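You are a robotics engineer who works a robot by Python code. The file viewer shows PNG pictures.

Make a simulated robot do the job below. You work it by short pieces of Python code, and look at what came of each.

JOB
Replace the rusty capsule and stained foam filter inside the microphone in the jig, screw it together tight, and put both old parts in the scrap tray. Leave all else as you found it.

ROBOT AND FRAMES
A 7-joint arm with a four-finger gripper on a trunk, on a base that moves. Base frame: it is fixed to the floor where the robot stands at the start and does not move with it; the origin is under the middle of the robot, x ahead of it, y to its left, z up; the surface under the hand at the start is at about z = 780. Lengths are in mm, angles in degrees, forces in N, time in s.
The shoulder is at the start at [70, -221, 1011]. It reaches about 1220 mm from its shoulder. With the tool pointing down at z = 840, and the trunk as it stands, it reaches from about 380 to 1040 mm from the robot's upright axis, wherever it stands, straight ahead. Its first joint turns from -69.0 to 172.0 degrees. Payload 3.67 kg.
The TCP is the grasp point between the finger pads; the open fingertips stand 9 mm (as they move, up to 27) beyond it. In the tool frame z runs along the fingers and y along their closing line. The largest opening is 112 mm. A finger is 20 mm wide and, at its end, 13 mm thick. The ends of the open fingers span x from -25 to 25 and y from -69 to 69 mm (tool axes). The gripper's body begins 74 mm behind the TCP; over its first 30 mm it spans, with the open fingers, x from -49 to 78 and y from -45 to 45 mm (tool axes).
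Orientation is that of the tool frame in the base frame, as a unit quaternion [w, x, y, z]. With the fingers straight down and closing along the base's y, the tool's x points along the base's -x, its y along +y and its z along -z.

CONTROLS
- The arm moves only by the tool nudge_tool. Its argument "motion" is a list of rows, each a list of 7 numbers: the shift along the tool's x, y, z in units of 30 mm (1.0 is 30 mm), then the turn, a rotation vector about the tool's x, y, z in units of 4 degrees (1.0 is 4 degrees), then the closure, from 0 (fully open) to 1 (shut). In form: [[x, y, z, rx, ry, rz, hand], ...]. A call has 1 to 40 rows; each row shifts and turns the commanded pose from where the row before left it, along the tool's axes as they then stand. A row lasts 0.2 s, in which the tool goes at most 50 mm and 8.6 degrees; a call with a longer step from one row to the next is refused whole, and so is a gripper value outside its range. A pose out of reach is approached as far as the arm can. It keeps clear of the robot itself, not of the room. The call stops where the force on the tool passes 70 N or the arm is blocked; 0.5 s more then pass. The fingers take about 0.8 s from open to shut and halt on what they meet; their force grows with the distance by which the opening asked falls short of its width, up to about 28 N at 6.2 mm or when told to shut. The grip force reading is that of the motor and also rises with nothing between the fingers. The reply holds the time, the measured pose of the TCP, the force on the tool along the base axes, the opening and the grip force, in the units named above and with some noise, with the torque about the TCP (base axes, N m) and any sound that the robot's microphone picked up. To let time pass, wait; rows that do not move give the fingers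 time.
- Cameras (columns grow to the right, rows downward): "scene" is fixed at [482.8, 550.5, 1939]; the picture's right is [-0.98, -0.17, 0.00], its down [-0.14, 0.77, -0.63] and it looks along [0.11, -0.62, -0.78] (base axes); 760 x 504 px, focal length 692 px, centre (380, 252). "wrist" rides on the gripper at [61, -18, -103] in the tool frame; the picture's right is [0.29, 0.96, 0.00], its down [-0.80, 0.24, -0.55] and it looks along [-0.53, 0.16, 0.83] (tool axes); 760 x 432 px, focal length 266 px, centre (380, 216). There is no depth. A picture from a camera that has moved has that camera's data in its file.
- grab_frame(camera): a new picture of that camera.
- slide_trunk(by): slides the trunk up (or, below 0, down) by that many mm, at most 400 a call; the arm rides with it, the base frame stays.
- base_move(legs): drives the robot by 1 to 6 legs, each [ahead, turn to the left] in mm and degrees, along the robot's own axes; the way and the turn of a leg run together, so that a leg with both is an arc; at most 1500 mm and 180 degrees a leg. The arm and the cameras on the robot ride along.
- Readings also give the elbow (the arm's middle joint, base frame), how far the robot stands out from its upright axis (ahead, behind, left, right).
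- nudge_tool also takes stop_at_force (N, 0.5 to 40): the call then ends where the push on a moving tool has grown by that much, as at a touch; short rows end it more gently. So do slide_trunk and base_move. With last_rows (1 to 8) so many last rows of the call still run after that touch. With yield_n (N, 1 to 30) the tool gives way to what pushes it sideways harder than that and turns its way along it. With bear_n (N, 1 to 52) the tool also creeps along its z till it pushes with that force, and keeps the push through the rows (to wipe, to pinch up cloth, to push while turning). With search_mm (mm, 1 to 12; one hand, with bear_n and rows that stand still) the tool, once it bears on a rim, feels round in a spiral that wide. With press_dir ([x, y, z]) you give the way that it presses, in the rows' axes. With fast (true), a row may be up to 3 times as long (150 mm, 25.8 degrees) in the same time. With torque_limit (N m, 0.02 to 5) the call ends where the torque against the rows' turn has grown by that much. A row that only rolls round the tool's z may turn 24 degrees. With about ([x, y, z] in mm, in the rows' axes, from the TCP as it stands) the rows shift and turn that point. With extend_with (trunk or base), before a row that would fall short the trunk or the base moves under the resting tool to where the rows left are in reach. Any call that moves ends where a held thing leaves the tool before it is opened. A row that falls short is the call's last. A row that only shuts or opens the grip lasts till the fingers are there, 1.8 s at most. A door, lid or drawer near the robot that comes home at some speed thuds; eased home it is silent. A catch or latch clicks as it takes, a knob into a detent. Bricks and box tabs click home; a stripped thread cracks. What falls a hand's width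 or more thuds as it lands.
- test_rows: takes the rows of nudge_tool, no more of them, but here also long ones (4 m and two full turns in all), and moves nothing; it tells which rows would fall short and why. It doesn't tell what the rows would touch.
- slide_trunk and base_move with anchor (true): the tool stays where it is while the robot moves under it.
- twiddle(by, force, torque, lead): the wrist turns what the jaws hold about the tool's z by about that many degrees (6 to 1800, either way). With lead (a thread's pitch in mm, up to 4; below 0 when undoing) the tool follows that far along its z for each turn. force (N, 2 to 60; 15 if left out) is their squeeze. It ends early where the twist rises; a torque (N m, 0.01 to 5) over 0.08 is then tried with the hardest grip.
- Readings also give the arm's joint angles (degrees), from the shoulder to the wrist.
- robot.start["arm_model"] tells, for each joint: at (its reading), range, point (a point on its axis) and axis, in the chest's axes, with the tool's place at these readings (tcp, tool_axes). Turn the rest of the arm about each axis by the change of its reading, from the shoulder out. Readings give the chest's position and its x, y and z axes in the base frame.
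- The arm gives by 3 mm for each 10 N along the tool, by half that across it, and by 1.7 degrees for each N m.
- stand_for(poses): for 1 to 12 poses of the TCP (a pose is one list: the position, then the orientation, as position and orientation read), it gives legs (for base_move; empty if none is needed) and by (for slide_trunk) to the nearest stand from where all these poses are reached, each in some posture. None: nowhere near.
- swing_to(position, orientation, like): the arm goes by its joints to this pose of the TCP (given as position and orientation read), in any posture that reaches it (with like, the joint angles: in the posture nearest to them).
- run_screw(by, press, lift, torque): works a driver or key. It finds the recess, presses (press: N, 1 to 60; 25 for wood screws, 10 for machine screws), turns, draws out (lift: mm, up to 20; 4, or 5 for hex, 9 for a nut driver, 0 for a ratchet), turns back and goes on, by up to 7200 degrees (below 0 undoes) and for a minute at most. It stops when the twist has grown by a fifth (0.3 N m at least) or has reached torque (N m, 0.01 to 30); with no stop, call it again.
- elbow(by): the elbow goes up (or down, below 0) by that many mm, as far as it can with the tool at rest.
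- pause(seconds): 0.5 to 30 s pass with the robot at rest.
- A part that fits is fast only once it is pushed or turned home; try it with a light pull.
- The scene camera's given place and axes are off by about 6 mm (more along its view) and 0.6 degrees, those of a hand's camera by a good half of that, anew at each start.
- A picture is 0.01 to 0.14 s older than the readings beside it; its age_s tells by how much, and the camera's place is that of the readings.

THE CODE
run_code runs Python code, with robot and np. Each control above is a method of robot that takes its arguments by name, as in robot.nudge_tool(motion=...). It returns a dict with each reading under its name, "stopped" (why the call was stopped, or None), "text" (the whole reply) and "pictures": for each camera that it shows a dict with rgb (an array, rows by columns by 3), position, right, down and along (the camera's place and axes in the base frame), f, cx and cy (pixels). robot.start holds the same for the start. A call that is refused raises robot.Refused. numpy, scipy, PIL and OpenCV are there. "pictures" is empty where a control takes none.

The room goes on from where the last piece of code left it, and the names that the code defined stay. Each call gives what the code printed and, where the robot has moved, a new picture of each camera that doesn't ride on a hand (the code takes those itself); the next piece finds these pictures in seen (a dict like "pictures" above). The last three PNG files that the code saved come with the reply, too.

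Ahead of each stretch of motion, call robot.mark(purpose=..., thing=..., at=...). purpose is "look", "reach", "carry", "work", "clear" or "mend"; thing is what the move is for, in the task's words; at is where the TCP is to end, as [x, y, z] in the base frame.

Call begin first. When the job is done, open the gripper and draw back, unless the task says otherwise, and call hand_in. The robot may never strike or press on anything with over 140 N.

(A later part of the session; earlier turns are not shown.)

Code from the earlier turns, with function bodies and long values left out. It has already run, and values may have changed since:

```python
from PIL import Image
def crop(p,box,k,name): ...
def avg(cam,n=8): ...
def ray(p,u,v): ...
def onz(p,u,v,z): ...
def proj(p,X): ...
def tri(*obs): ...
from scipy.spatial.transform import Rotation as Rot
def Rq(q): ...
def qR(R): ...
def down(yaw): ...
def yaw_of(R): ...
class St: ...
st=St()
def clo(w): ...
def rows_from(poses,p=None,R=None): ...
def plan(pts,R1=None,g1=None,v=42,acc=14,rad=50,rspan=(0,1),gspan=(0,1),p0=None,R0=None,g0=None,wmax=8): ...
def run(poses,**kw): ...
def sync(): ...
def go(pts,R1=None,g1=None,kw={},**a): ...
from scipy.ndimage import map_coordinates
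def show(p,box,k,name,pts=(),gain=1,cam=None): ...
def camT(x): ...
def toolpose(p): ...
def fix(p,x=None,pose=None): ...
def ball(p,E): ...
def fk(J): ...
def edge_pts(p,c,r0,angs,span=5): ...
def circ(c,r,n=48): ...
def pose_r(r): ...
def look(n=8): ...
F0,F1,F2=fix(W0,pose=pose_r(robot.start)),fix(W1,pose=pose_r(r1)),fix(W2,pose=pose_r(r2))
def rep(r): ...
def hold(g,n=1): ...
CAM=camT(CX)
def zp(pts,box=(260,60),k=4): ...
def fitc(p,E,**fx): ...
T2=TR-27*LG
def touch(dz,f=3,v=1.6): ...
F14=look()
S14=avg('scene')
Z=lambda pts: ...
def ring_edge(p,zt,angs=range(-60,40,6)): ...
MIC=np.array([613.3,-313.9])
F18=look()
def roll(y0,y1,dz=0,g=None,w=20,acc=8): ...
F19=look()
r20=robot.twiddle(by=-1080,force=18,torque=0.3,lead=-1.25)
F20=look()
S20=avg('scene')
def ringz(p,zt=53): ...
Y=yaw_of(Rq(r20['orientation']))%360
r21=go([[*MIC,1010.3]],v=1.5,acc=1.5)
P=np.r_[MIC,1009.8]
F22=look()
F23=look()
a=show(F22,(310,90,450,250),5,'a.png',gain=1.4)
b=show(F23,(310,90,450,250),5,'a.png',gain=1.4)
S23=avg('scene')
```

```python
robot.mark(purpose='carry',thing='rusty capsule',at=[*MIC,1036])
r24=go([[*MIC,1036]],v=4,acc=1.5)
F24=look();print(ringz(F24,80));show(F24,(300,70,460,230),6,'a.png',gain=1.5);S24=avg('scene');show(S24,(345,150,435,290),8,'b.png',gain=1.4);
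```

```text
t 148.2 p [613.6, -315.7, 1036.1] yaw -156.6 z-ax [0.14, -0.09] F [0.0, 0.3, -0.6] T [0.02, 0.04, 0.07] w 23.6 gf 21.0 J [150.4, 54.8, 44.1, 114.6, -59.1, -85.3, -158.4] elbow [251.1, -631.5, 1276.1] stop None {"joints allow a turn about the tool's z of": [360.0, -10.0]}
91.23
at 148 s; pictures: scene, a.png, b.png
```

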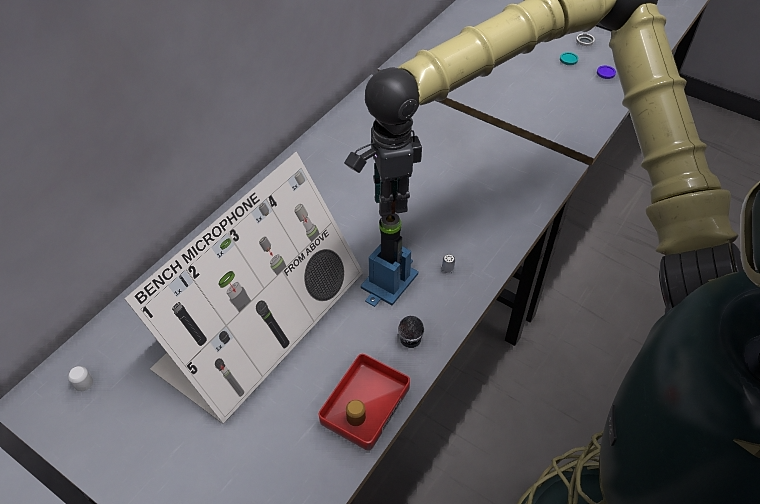

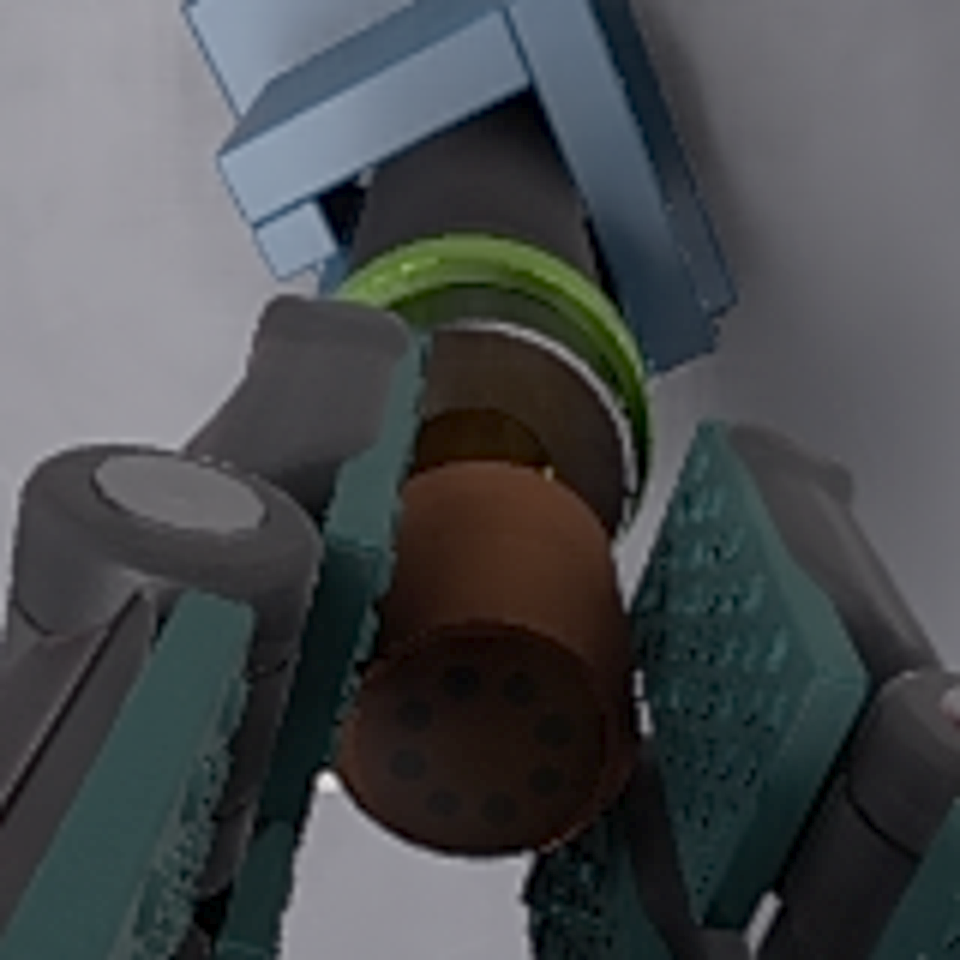

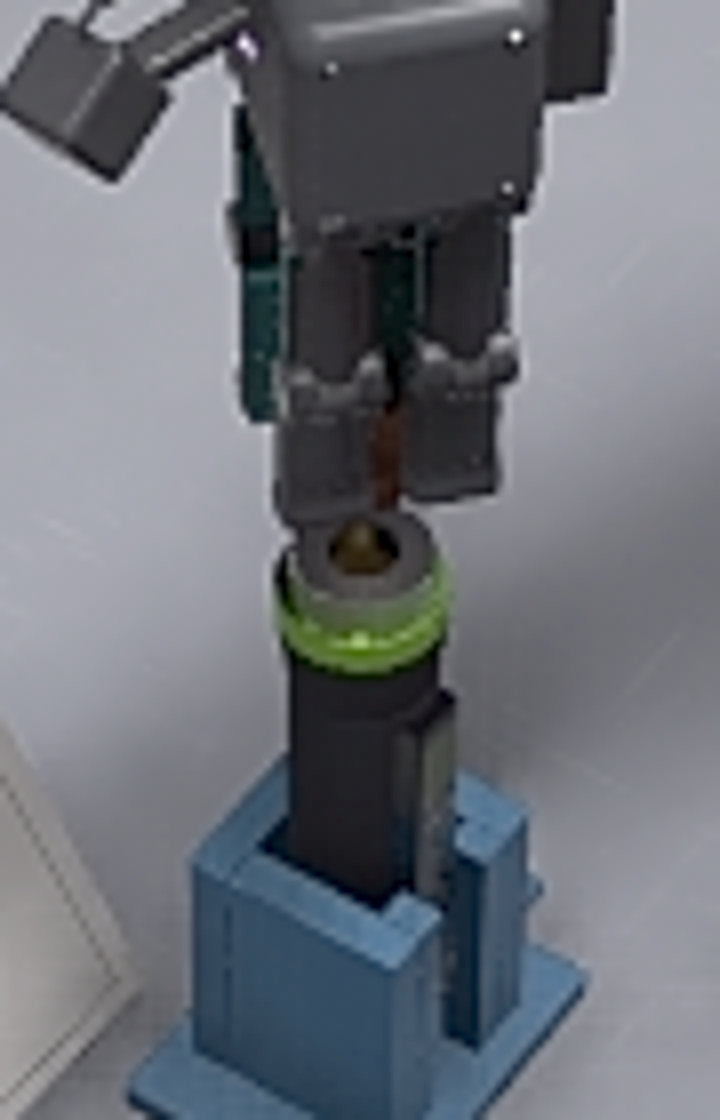

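```python
st.p=np.array([613.5,-315.3,1036.6])
ps=plan([[*(MIC+(T2-MIC)*.12),1048],[*T2,1035],[*T2,838]],down(69),rad=[10,140],v=34,acc=8,rspan=(0,.8),wmax=8.5)
t=robot.test_rows(motion=rows_from(ps))['text'];print(len(ps),t)
if 'every row' in t:
    robot.mark(purpose='carry',thing='rusty capsule',at=[*T2,828])
    run(ps);r25=touch(18,v=2);F25=look();crop(F25,(0,0,760,432),2,'a.png')
```

```text
25 every row is in reach
t 153.6 p [602.4, -48.5, 838.7] yaw 69.1 z-ax [0.29, -0.22] F [0.2, 0.7, 0.2] T [0.0, 0.03, 0.0] w 23.6 gf 21.4 J [147.4, 5.4, 25.8, 120.4, -32.2, -35.5, -22.5] elbow [379.0, -255.1, 1431.5] stop None {"joints allow a turn about the tool's z of": [110.0, -180.0]}
t 155.8 p [602.7, -48.9, 826.0] yaw 69.1 z-ax [0.22, -0.12] F [-0.4, 0.0, 1.2] T [0.01, -0.01, 0.0] w 23.6 gf 21.0 J [146.4, 4.8, 25.2, 120.5, -32.5, -34.2, -22.3] elbow [383.9, -250.2, 1429.8] stop stopped in row 8: the force on the tool changed by as much as was asked; the commanded pose now lies on the row's line, as far along as the tool got {"joints allow a turn about the tool's z of": [100.0, -180.0]}
at 156 s; pictures: scene, a.png
```

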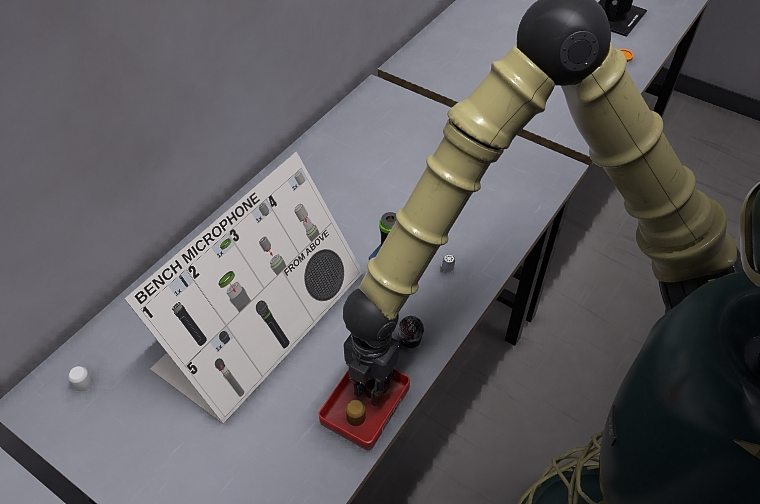

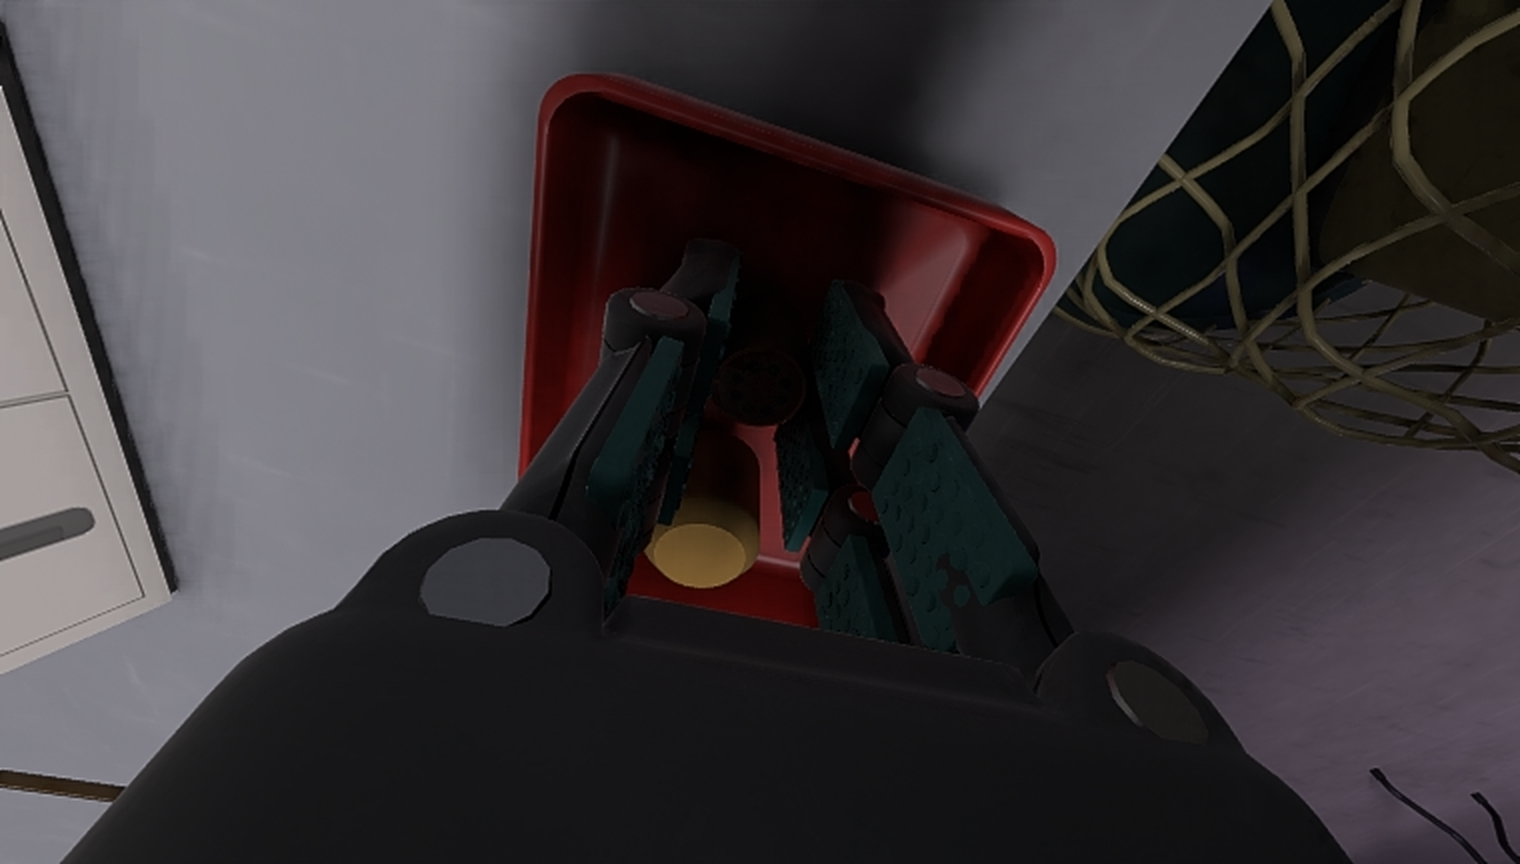

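```python
st.p=np.array([602.8,-48.8,826.2]);st.R=Rot.from_rotvec([-.12,-.2,0],degrees=True)*st.R;print(np.degrees(st.R.apply([0,0,1])[:2]).round(2).tolist())
NC=np.array([497.3,-368.5])
ps=plan([[*st.p[:2],915],[515,-220,915],[*NC,905],[*NC,818]],down(90),clo(52),g0=clo(38),gspan=(.3,.7),rad=[45,70,50],v=32,acc=8,rspan=(.15,.8))
t=robot.test_rows(motion=rows_from(ps))['text'];print(len(ps),t)
if 'every row' in t:
    robot.mark(purpose='clear',thing='rusty capsule',at=[*T2,900])
    run(hold(clo(38)))
    robot.mark(purpose='reach',thing='new capsule',at=[*NC,818])
    r26=run(ps);F26=look();show(F26,(300,90,460,250),6,'a.png',gain=1.5)
```

```text
[0.2, -0.12]
20 every row is in reach
t 156.3 p [602.9, -49.1, 825.8] yaw 69.1 z-ax [0.32, -0.06] F [0.7, 0.3, 0.0] T [0.01, 0.01, -0.03] w 37.5 gf 0.0 J [146.4, 4.9, 25.2, 120.5, -32.5, -34.2, -22.3] elbow [383.9, -250.2, 1429.8] stop None {'mean force': [-0.22, 0.17, 0.21], "joints allow a turn about the tool's z of": [100.0, -180.0]}
t 161.6 p [497.3, -371.1, 819.3] yaw 90.0 z-ax [0.0, 0.16] F [-0.1, -0.7, 0.2] T [-0.03, -0.02, 0.01] w 51.3 gf 0.1 J [163.7, 52.0, 3.5, 134.7, -71.6, -54.4, -44.4] elbow [194.4, -628.6, 1309.8] stop None {"joints allow a turn about the tool's z of": [330.0, -130.0]}
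at 162 s; pictures: scene, a.png
```

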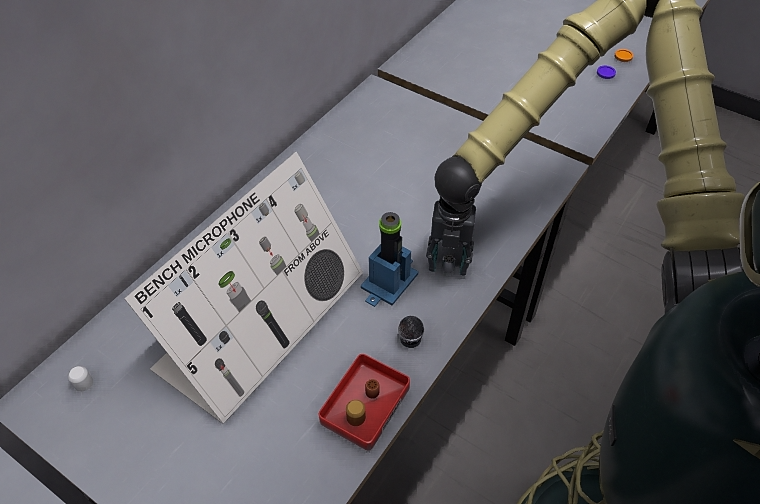

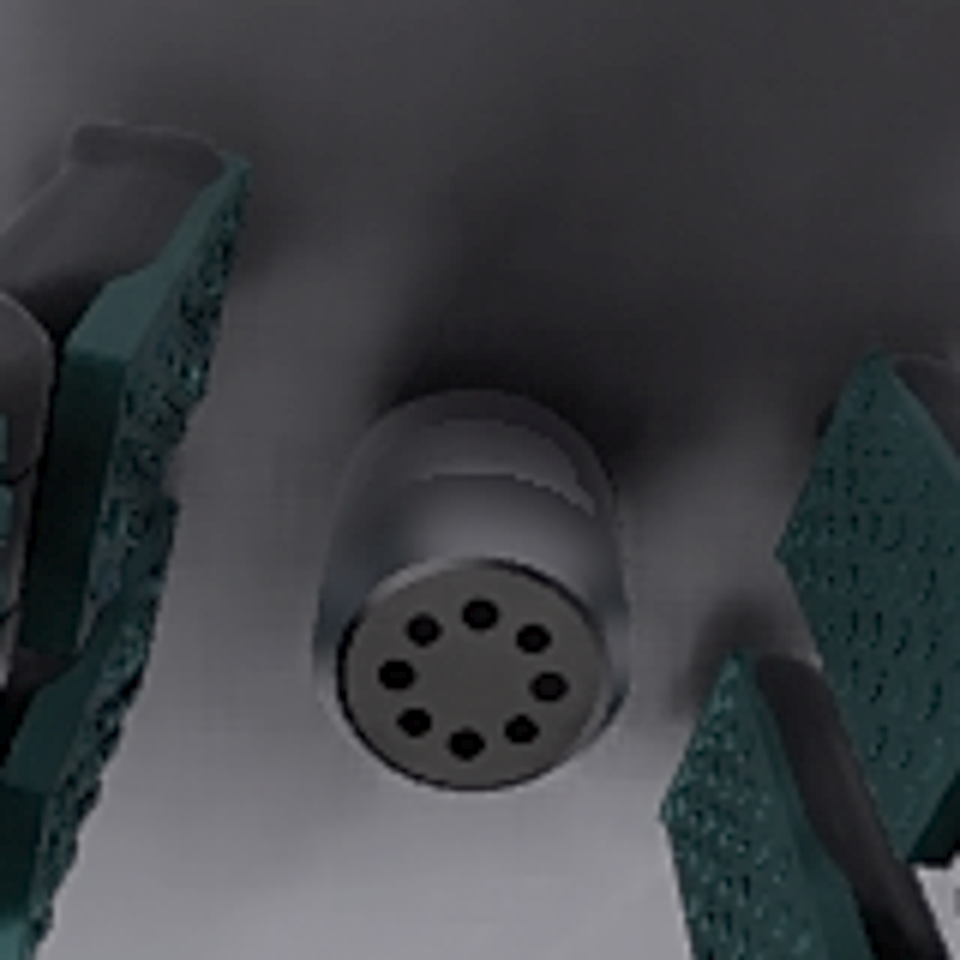

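```python
def refine(p,E,rad=3.6):
    g=p['rgb'].astype(float).mean(2);out=[]
    for u,v in E:
        for _ in range(4):
            yy,xx=np.mgrid[int(v)-6:int(v)+7,int(u)-6:int(u)+7];m=np.hypot(xx+.5-u,yy+.5-v)<rad;I=g[yy,xx];w=np.clip(np.percentile(I[m],85)-I,0,None)*m
            u,v=((xx+.5)*w).sum()/w.sum(),((yy+.5)*w).sum()/w.sum()
        out.append((u,v))
    return out
h26=refine(F26,Z([(480,614),(534,638),(549,686),(521,729),(466,744),(414,722),(396,674),(424,629)]))
h22=refine(F22,zp([(335,468),(383,473),(413,508),(405,550),(367,573),(320,569),(290,537),(295,493)],(310,90),5))
h18=refine(F18,zp([(324,487),(374,487),(410,515),(410,557),(376,588),(327,589),(291,561),(289,519)],(310,90),5))
for h in(h18,h22,h26): print([fitc(CAM,h,**k)[0].round(2).tolist() for k in(dict(x=0),dict(y=0),dict(r=5.95))])
print(tri((F0,390+524/5,140+161/5),(F14,465+511/14,10+353/14),(F26,*np.mean(h26,0))))
print(fitc(CAM,h26,z=5))
```

```text
[[0.0, 0.04, 5.48, 6.17], [0.16, 0.0, 5.2, 6.15], [2.16, -0.6, 1.58, 5.95]]
[[0.0, 0.09, 8.43, 5.99], [0.3, 0.0, 7.87, 5.96], [0.36, -0.02, 7.76, 5.95]]
[[0.0, -0.56, -0.18, 5.7], [-1.95, 0.0, 3.16, 5.88], [-2.66, 0.2, 4.37, 5.95]]
(array([ 497.1, -368.5,  812.9]), [array([0.8, 0.2]), array([-0.1, -0.4]), array([ 0.2, -2.3])])
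(array([-3. ,  0.3,  5. ,  6. ]), 0.03)
at 162 s; pictures: none, as the robot has not moved
```

```python
m=fitc(F24,ring_edge(F24,80,range(-50,60,4)),z=956,r=20.5);print(m)
st.p=np.array([497.3,-370.8,818.6]);P=np.array([497,-367.9,818.6])
r27=run([(P,st.R,clo(42)),(P,st.R,clo(32)),(P,st.R,clo(26)),(P,st.R,clo(18)),(P,st.R,clo(18)),(P,st.R,clo(18))]);F27=look()
MIC=np.array([614.5,-314.8])
ps=plan([[*P[:2],1055],[*MIC,1055],[*MIC,1020]],down(200),rad=[70,25],v=26,acc=6,rspan=(.2,.95),wmax=8.5)
t=robot.test_rows(motion=rows_from(ps))['text'];print(len(ps),t)
if 22<r27['width']<25 and 'every row' in t:
    robot.mark(purpose='carry',thing='new capsule',at=[*MIC,1010])
    r28=run(ps)
F28=look()
a=show(F27,(310,90,450,250),5,'a.png',gain=1.4);b=show(F28,(310,90,450,250),5,'a.png',gain=1.4);Image.fromarray(np.hstack([a,b])).save('a.png')
S28=avg('scene');show(S28,(345,150,435,290),8,'b.png',gain=1.4);
```

```text
(array([ 615. , -313.2,  956. ,   20.5]), 0.13)
t 163.3 p [498.5, -366.8, 818.8] yaw 89.8 z-ax [-0.32, 0.32] F [-0.4, 0.0, -0.4] T [0.02, -0.02, 0.02] w 23.6 gf 16.8 J [163.3, 51.7, 4.0, 134.7, -71.2, -54.2, -44.3] elbow [197.5, -627.5, 1314.1] stop None {'mean force': [0.08, 0.03, -0.14], "joints allow a turn about the tool's z of": [330.0, -130.0]}
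22 every row is in reach
t 168.0 p [615.8, -313.4, 1020.9] yaw -160.0 z-ax [0.0, 0.0] F [-0.3, 0.2, -0.5] T [-0.05, 0.02, 0.0] w 23.6 gf 16.9 J [141.2, 58.5, 54.8, 115.0, -63.6, -89.7, -151.7] elbow [272.2, -649.8, 1232.3] stop None {"joints allow a turn about the tool's z of": [360.0, -20.0]}
at 168 s; pictures: scene, a.png, b.png
```

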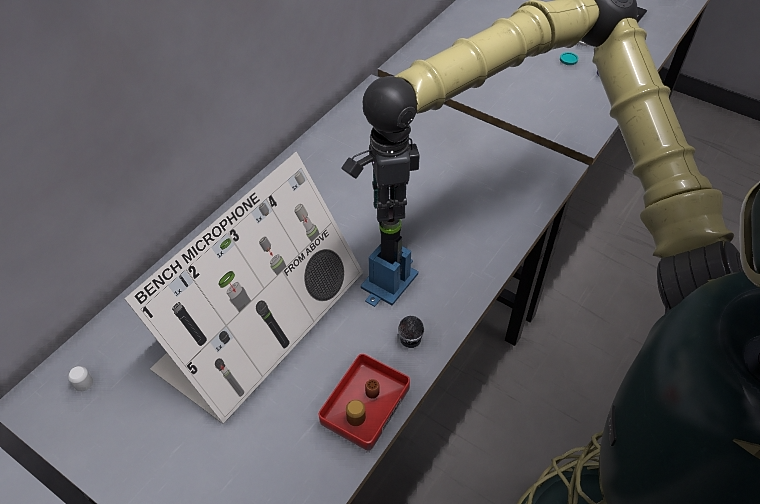

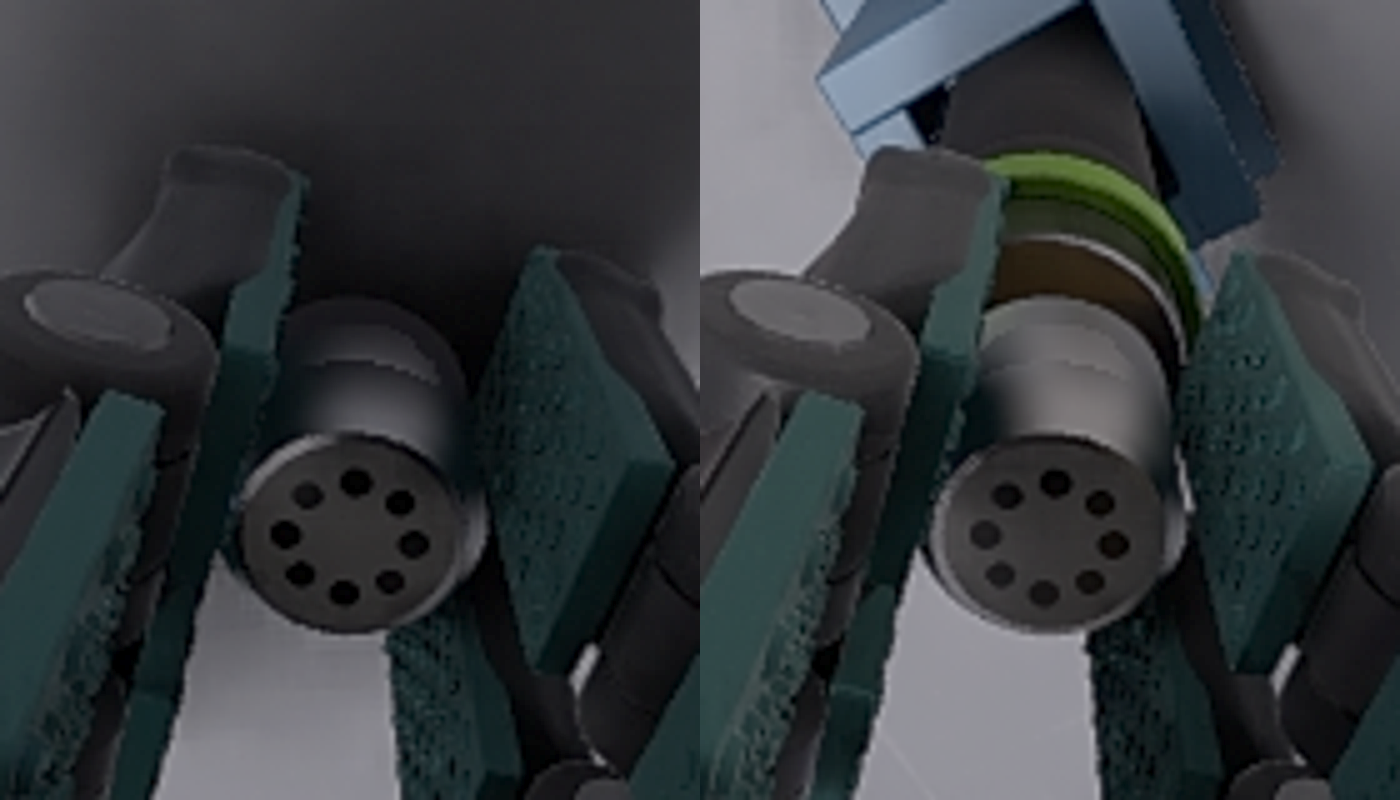

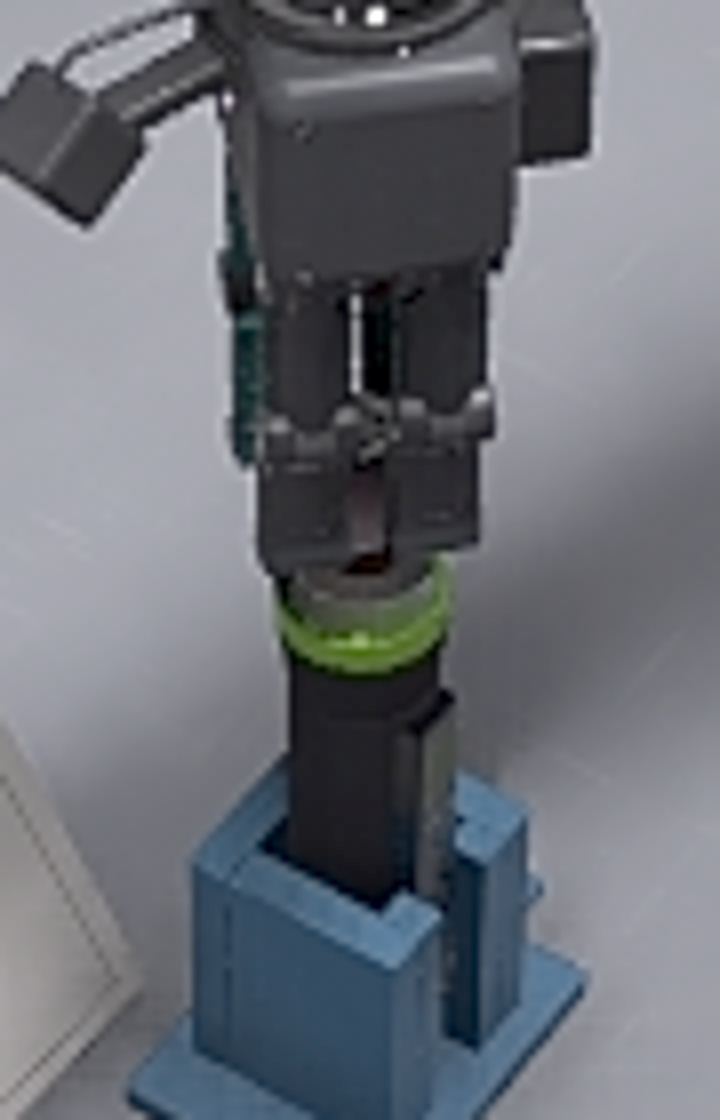

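```python
def neck_edge(p,zt,angs=range(-25,50,4),c=(0,0)):
    g=p['rgb'].astype(float)[...,2];out=[]
    for t in np.radians(list(angs)):
        s=np.arange(14.3,18.5,.05);X=np.c_[c[0]+s*np.cos(t),c[1]+s*np.sin(t),0*s+zt];uv=proj(CAM,X);I=map_coordinates(g,[uv[:,1]-.5,uv[:,0]-.5],order=3)
        out.append(tuple(uv[np.argmax(I)]))
    return out
for p,zt in((F18,1008.7),(F19,1009.0),(F23,1013.3),(F24,1036.8),(F28,1020.6)):
    print(zt,fitc(CAM,neck_edge(p,zt-974),z=zt-974,r=16.5),fitc(CAM,ring_edge(p,zt-956,range(-28,45,3)),z=zt-956,r=20.5))
show(F28,(335,105,425,180),12,'a.png',circ([0,0,46.6],16.5)+circ([0,0,64.6],20.5),1.5,CAM);
```

```text
1008.7 (array([ 0.9,  0.3, 34.7, 16.5]), 0.23) (array([ 0.5, -0.6, 52.7, 20.5]), 0.12)
1009.0 (array([ 0.8, -0.1, 35. , 16.5]), 0.09) (array([ 0.5, -0.3, 53. , 20.5]), 0.05)
1013.3 (array([ 1.5, -0.3, 39.3, 16.5]), 0.08) (array([ 1.9, -1.2, 57.3, 20.5]), 0.05)
1036.8 (array([ 1.5, -1. , 62.8, 16.5]), 0.07) (array([ 2. , -1.9, 80.8, 20.5]), 0.06)
1020.6 (array([-1.4, -0.3, 46.6, 16.5]), 0.06) (array([-0.9, -0.9, 64.6, 20.5]), 0.03)
at 168 s; pictures: a.png
```

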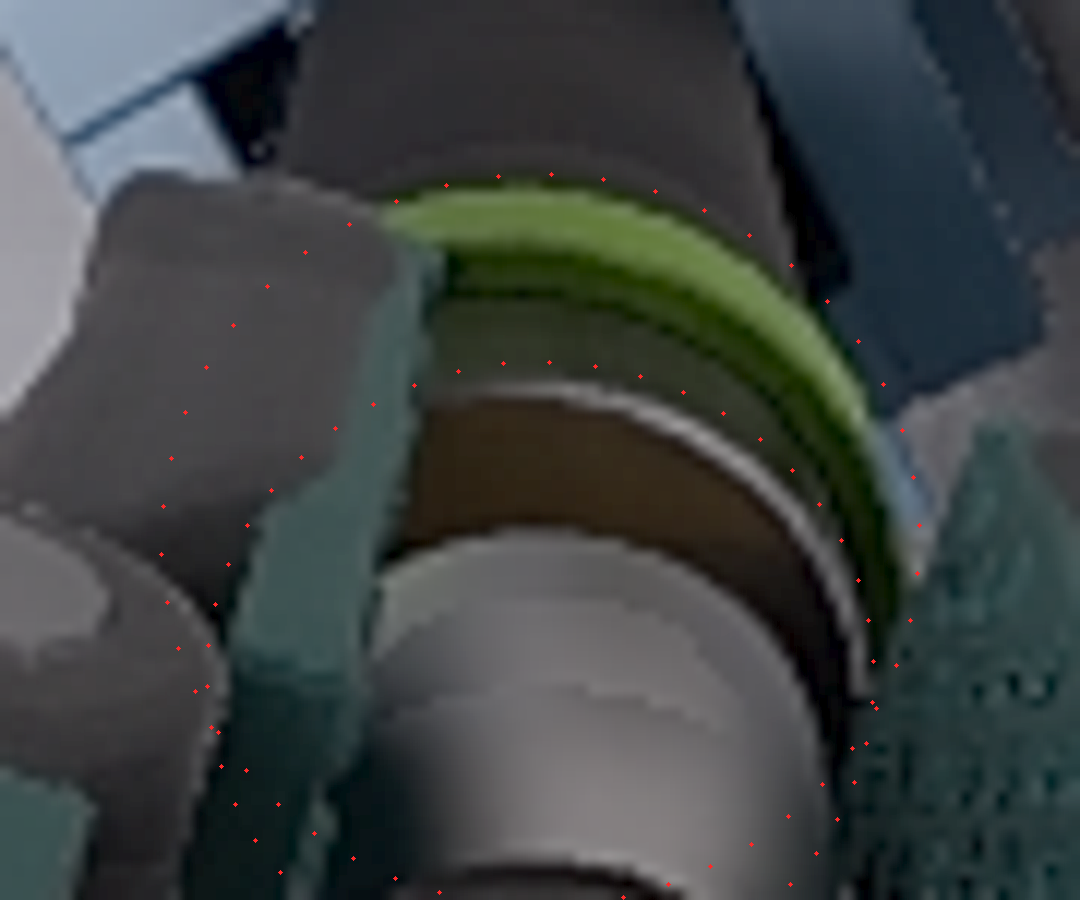

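```python
st.p=np.array([615.6,-313.7,1020.6]);MIC=(st.p+st.R.apply([-1.7,-.4,0]))[:2];print(MIC)
ps=[(np.r_[MIC,z],st.R,st.g) for z in np.arange(1019,1007,-1.2)]
R0=st.R;r29=run(ps,stop_at_force=3);st.p[:2]=MIC;st.R=R0
F29=look();zt=st.p[2];print(fitc(CAM,neck_edge(F29,zt-974),z=zt-974,r=16.5),fitc(CAM,ring_edge(F29,zt-956,range(-28,45,3)),z=zt-956,r=20.5),ringz(F29))
show(F29,(310,90,450,250),6,'a.png',gain=1.4);
```

```text
[ 613.9 -313.9]
t 170.7 p [615.2, -313.4, 1010.3] yaw -160.0 z-ax [-0.05, -0.36] F [0.3, 0.0, 0.8] T [-0.1, -0.01, 0.04] w 23.6 gf 16.7 J [140.9, 58.8, 54.2, 115.8, -64.3, -89.0, -151.4] elbow [272.9, -650.5, 1226.0] stop stopped in row 10: the force on the tool changed by as much as was asked; the commanded pose now lies on the row's line, as far along as the tool got {"joints allow a turn about the tool's z of": [360.0, -20.0]}
(array([ 0.9,  0. , 36.3, 16.5]), 0.09) (array([ 1.2,  0.1, 54.3, 20.5]), 0.07) 59.26
at 171 s; pictures: scene, a.png
```

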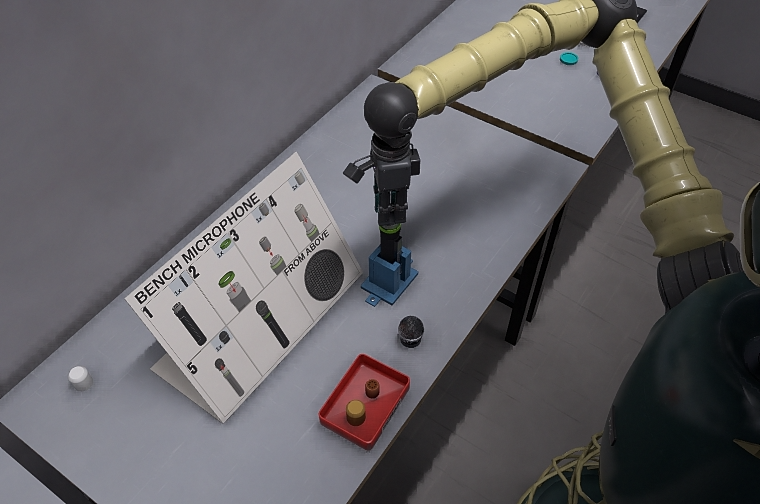

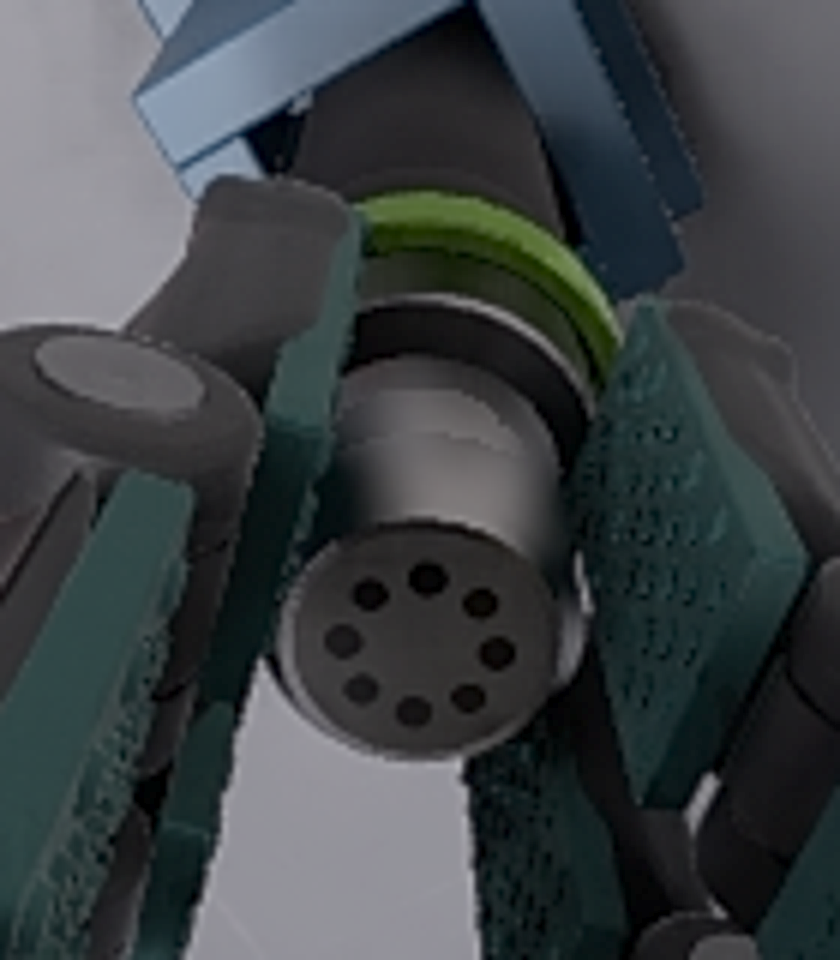

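```python
robot.mark(purpose='work',thing='new capsule',at=[*MIC,1008])
r30=run(roll(200,-70,w=14,acc=5),torque_limit=0.15,bear_n=4);print(r30['text'])
F30=look();print(ringz(F30));show(F30,(310,90,450,250),6,'a.png',gain=1.4);S30=avg('scene');show(S30,(345,150,435,290),8,'b.png',gain=1.4);
```

```text
t 175.7 p [614.0, -315.2, 1008.9] yaw -70.4 z-ax [0.0, 0.0] F [-0.6, -1.3, 3.8] T [-0.02, -0.02, 0.05] w 23.6 gf 16.6 J [167.5, 19.0, 2.4, 115.8, -23.7, -54.3, 82.9] elbow [214.2, -391.2, 1483.4] stop None {"joints allow a turn about the tool's z of": [130.0, -290.0]}
t: 175.7
position: [614.0, -315.2, 1008.9]
orientation: [0.0, 0.576, 0.817, 0.0]
ft_force: [-0.6, -1.3, 3.8]
ft_torque: [-0.02, -0.02, 0.05]
width: 23.6
grasp_force: 16.6
joint angles: [167.5, 19.0, 2.4, 115.8, -23.7, -54.3, 82.9]
elbow: [214.2, -391.2, 1483.4]
joints allow a turn about the tool's z of: [130.0, -290.0]
trunk travel left (down, up): [-460.0, 380.0]
robot x, y, heading: [-2.0, -4.1, -0.0]
stands out: [676.0, 280.0, 300.0, 468.0]
chest position: [0.7, -0.9, 1012.4]
chest axes: [[1.0, 0.0, 0.0], [0.0, 1.0, 0.0004], [0.0, -0.0004, 1.0]]
54.19
at 176 s; pictures: scene, a.png, b.png
```

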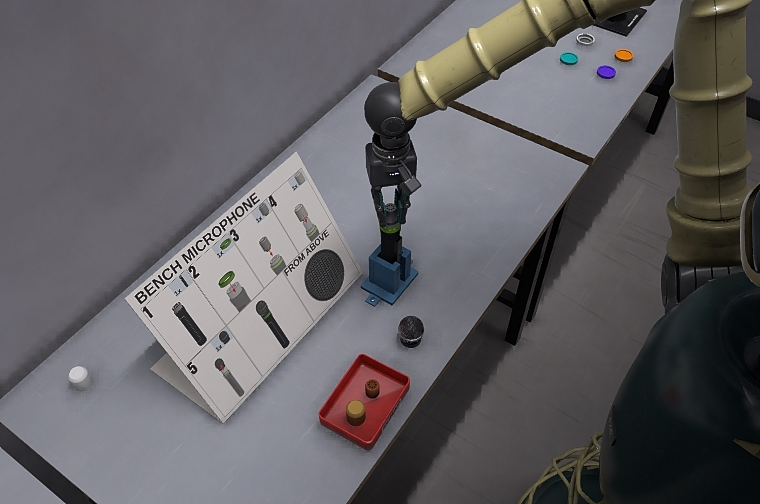

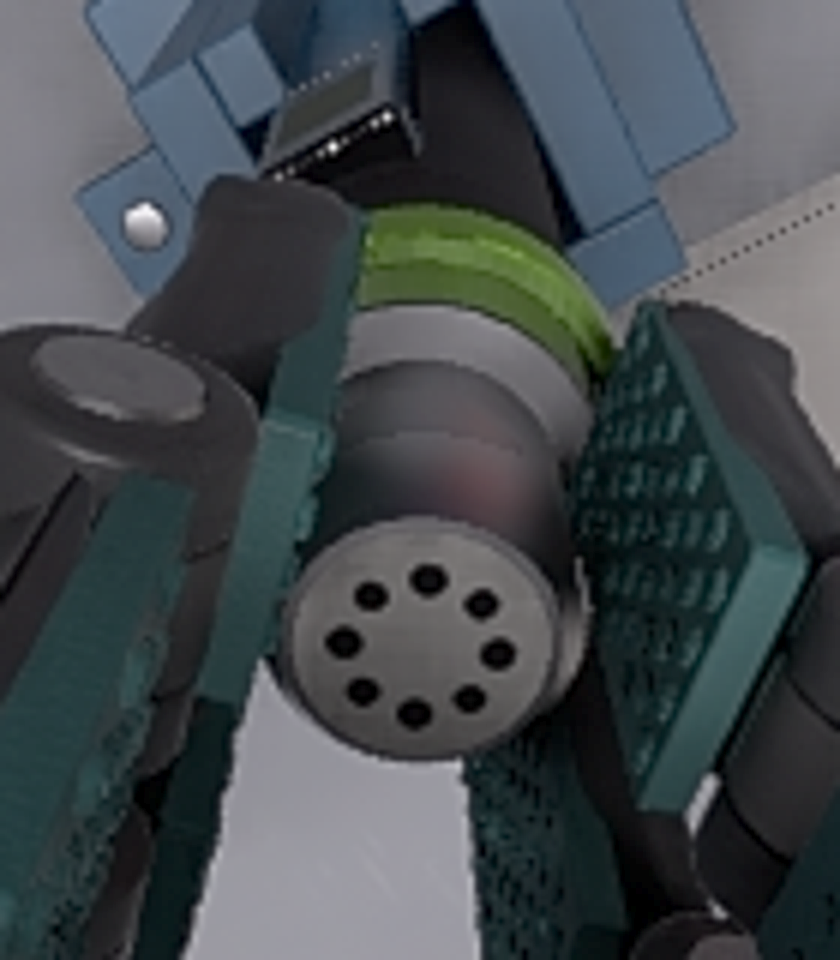

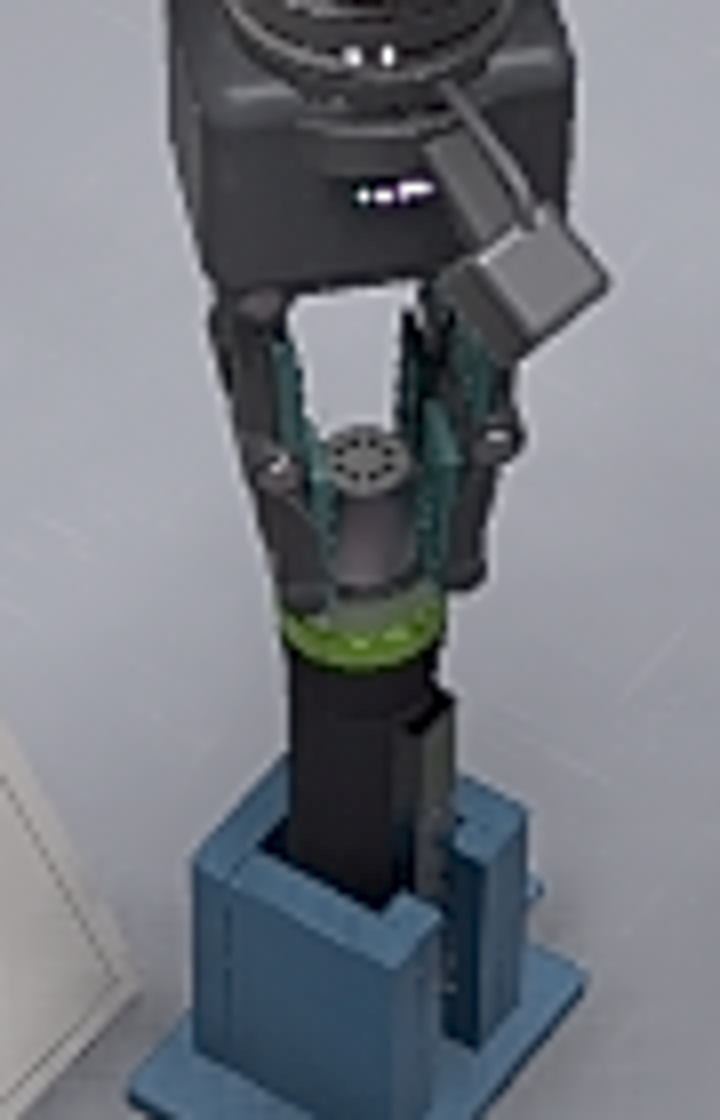

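```python
def regrip(y0,y1,wo,wc,dz=0,w=20):
    P=st.p+[0,0,dz]
    return run([(P,down(y0),clo(wo))]*2+[(P,R,clo(wo)) for _,R,_ in roll(y0,y1,w=w,acc=7)]+[(P,down(y1),clo(wo))]+[(P,down(y1),clo(wc))]*2)
st.p=np.r_[MIC,1007.9];st.R=down(-70)
regrip(-70,200,37,19,dz=.6)
F31=look();print(ringz(F31))
r32=run(roll(200,-70,w=14,acc=5),torque_limit=0.15,bear_n=3)
F32=look();print(ringz(F32));a=show(F31,(310,90,450,250),5,'a.png',gain=1.4);b=show(F32,(310,90,450,250),5,'a.png',gain=1.4);Image.fromarray(np.hstack([a,b])).save('a.png')
S32=avg('scene');Image.fromarray(np.hstack([show(s,(370,190,412,245),11,'b.png',gain=1.4) for s in(S14,S30,S32)])).save('b.png')
```

```text
t 181.5 p [614.3, -313.8, 1009.7] yaw -160.0 z-ax [-0.07, -0.25] F [0.0, 0.2, 3.1] T [-0.05, 0.05, -0.01] w 24.2 gf 15.9 J [145.3, 57.0, 48.1, 115.9, -62.5, -85.8, -153.0] elbow [263.6, -642.4, 1248.0] stop None {'mean force': [0.03, -0.14, 0.47], "joints allow a turn about the tool's z of": [360.0, -20.0]}
53.59
t 186.4 p [614.8, -313.8, 1007.2] yaw -70.2 z-ax [-0.19, 0.13] F [-0.4, -0.4, 2.9] T [0.05, 0.0, 0.02] w 23.9 gf 15.3 J [167.2, 9.8, -4.1, 115.8, -10.8, -51.3, 70.8] elbow [218.6, -311.3, 1499.5] stop None {"joints allow a turn about the tool's z of": [100.0, -290.0]}
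53.28
at 186 s; pictures: scene, a.png, b.png
```

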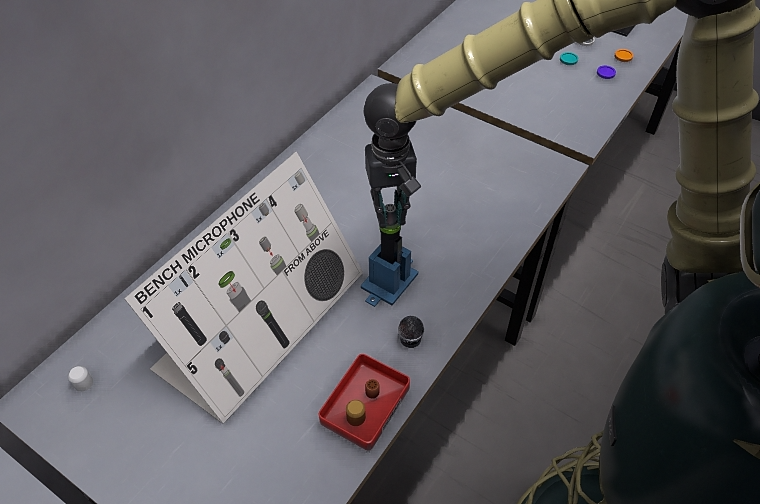

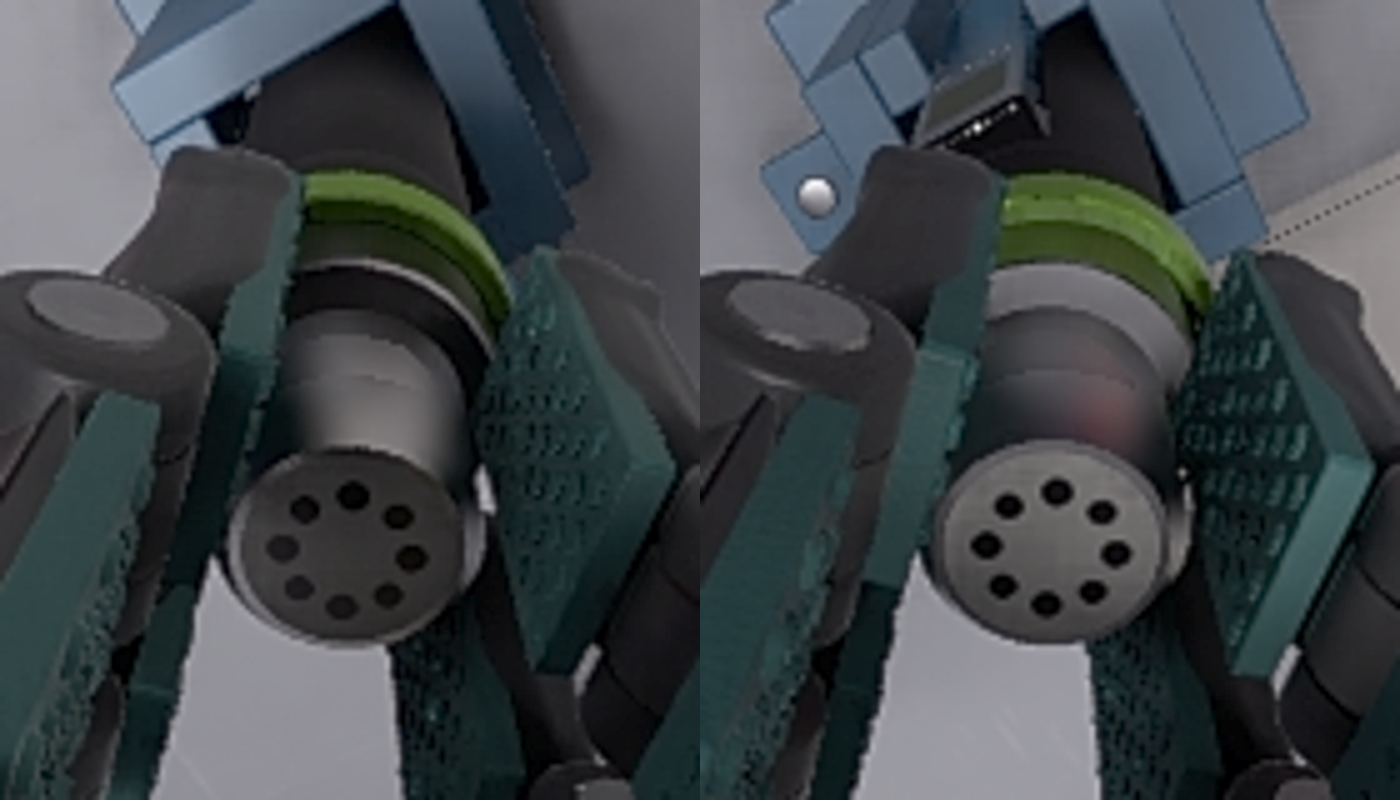

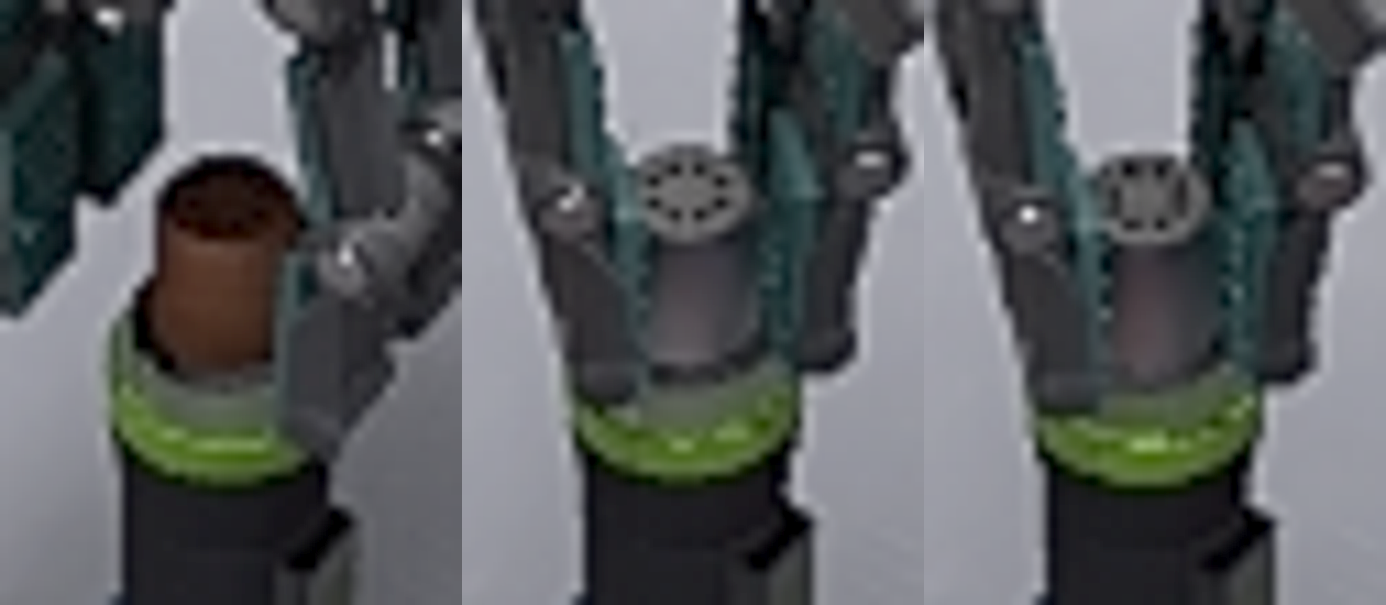

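```python
st.p=np.r_[MIC,1006.5];st.R=down(-70)
regrip(-70,200,37,19,dz=.8)
F33=look();print(ringz(F33))
r34=run(roll(200,-65,w=7,acc=4),torque_limit=0.15,bear_n=3);print(r34['text'])
F34=look();print(ringz(F34));a=show(F33,(310,90,450,250),5,'a.png',gain=1.4);b=show(F34,(310,90,450,250),5,'a.png',gain=1.4);Image.fromarray(np.hstack([a,b])).save('a.png')
S34=avg('scene');Image.fromarray(np.hstack([show(s,(370,190,412,245),11,'b.png',gain=1.4) for s in(S14,S32,S34)])).save('b.png')
```

```text
t 192.0 p [613.6, -313.7, 1006.8] yaw -159.9 z-ax [-0.23, -0.04] F [0.4, 0.4, 0.5] T [0.0, -0.02, 0.02] w 24.1 gf 16.5 J [148.8, 55.2, 43.2, 116.1, -60.9, -83.0, -154.2] elbow [257.4, -632.1, 1269.9] stop None {'mean force': [-0.09, -0.03, 0.08], "joints allow a turn about the tool's z of": [360.0, -20.0]}
51.05
t 198.1 p [613.5, -314.6, 1005.9] yaw 24.8 z-ax [-0.11, -0.02] F [0.3, -0.1, 0.0] T [-0.01, -0.03, -0.02] w 23.5 gf 15.5 J [166.4, 27.6, 8.8, 116.1, -34.4, -58.5, -2.4] elbow [212.0, -457.8, 1452.1] stop stopped in row 27: the torque grew by the amount asked; the commanded pose is now the measured one {"joints allow a turn about the tool's z of": [170.0, -190.0]}
t: 198.1
position: [613.5, -314.6, 1005.9]
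orientation: [-0.001, -0.215, 0.977, 0.0]
ft_force: [0.3, -0.1, 0.0]
ft_torque: [-0.01, -0.03, -0.02]
width: 23.5
grasp_force: 15.5
joint angles: [166.4, 27.6, 8.8, 116.1, -34.4, -58.5, -2.4]
elbow: [212.0, -457.8, 1452.1]
joints allow a turn about the tool's z of: [170.0, -190.0]
trunk travel left (down, up): [-460.0, 380.0]
robot x, y, heading: [-2.0, -4.1, -0.0]
stands out: [679.0, 280.0, 300.0, 547.0]
chest position: [0.8, -1.2, 1012.7]
chest axes: [[1.0, 0.0001, -0.0001], [-0.0001, 1.0, 0.0007], [0.0001, -0.0007, 1.0]]
stopped in row 27: the torque grew by the amount asked; the commanded pose is now the measured one
50.05
at 198 s; pictures: scene, a.png, b.png
```

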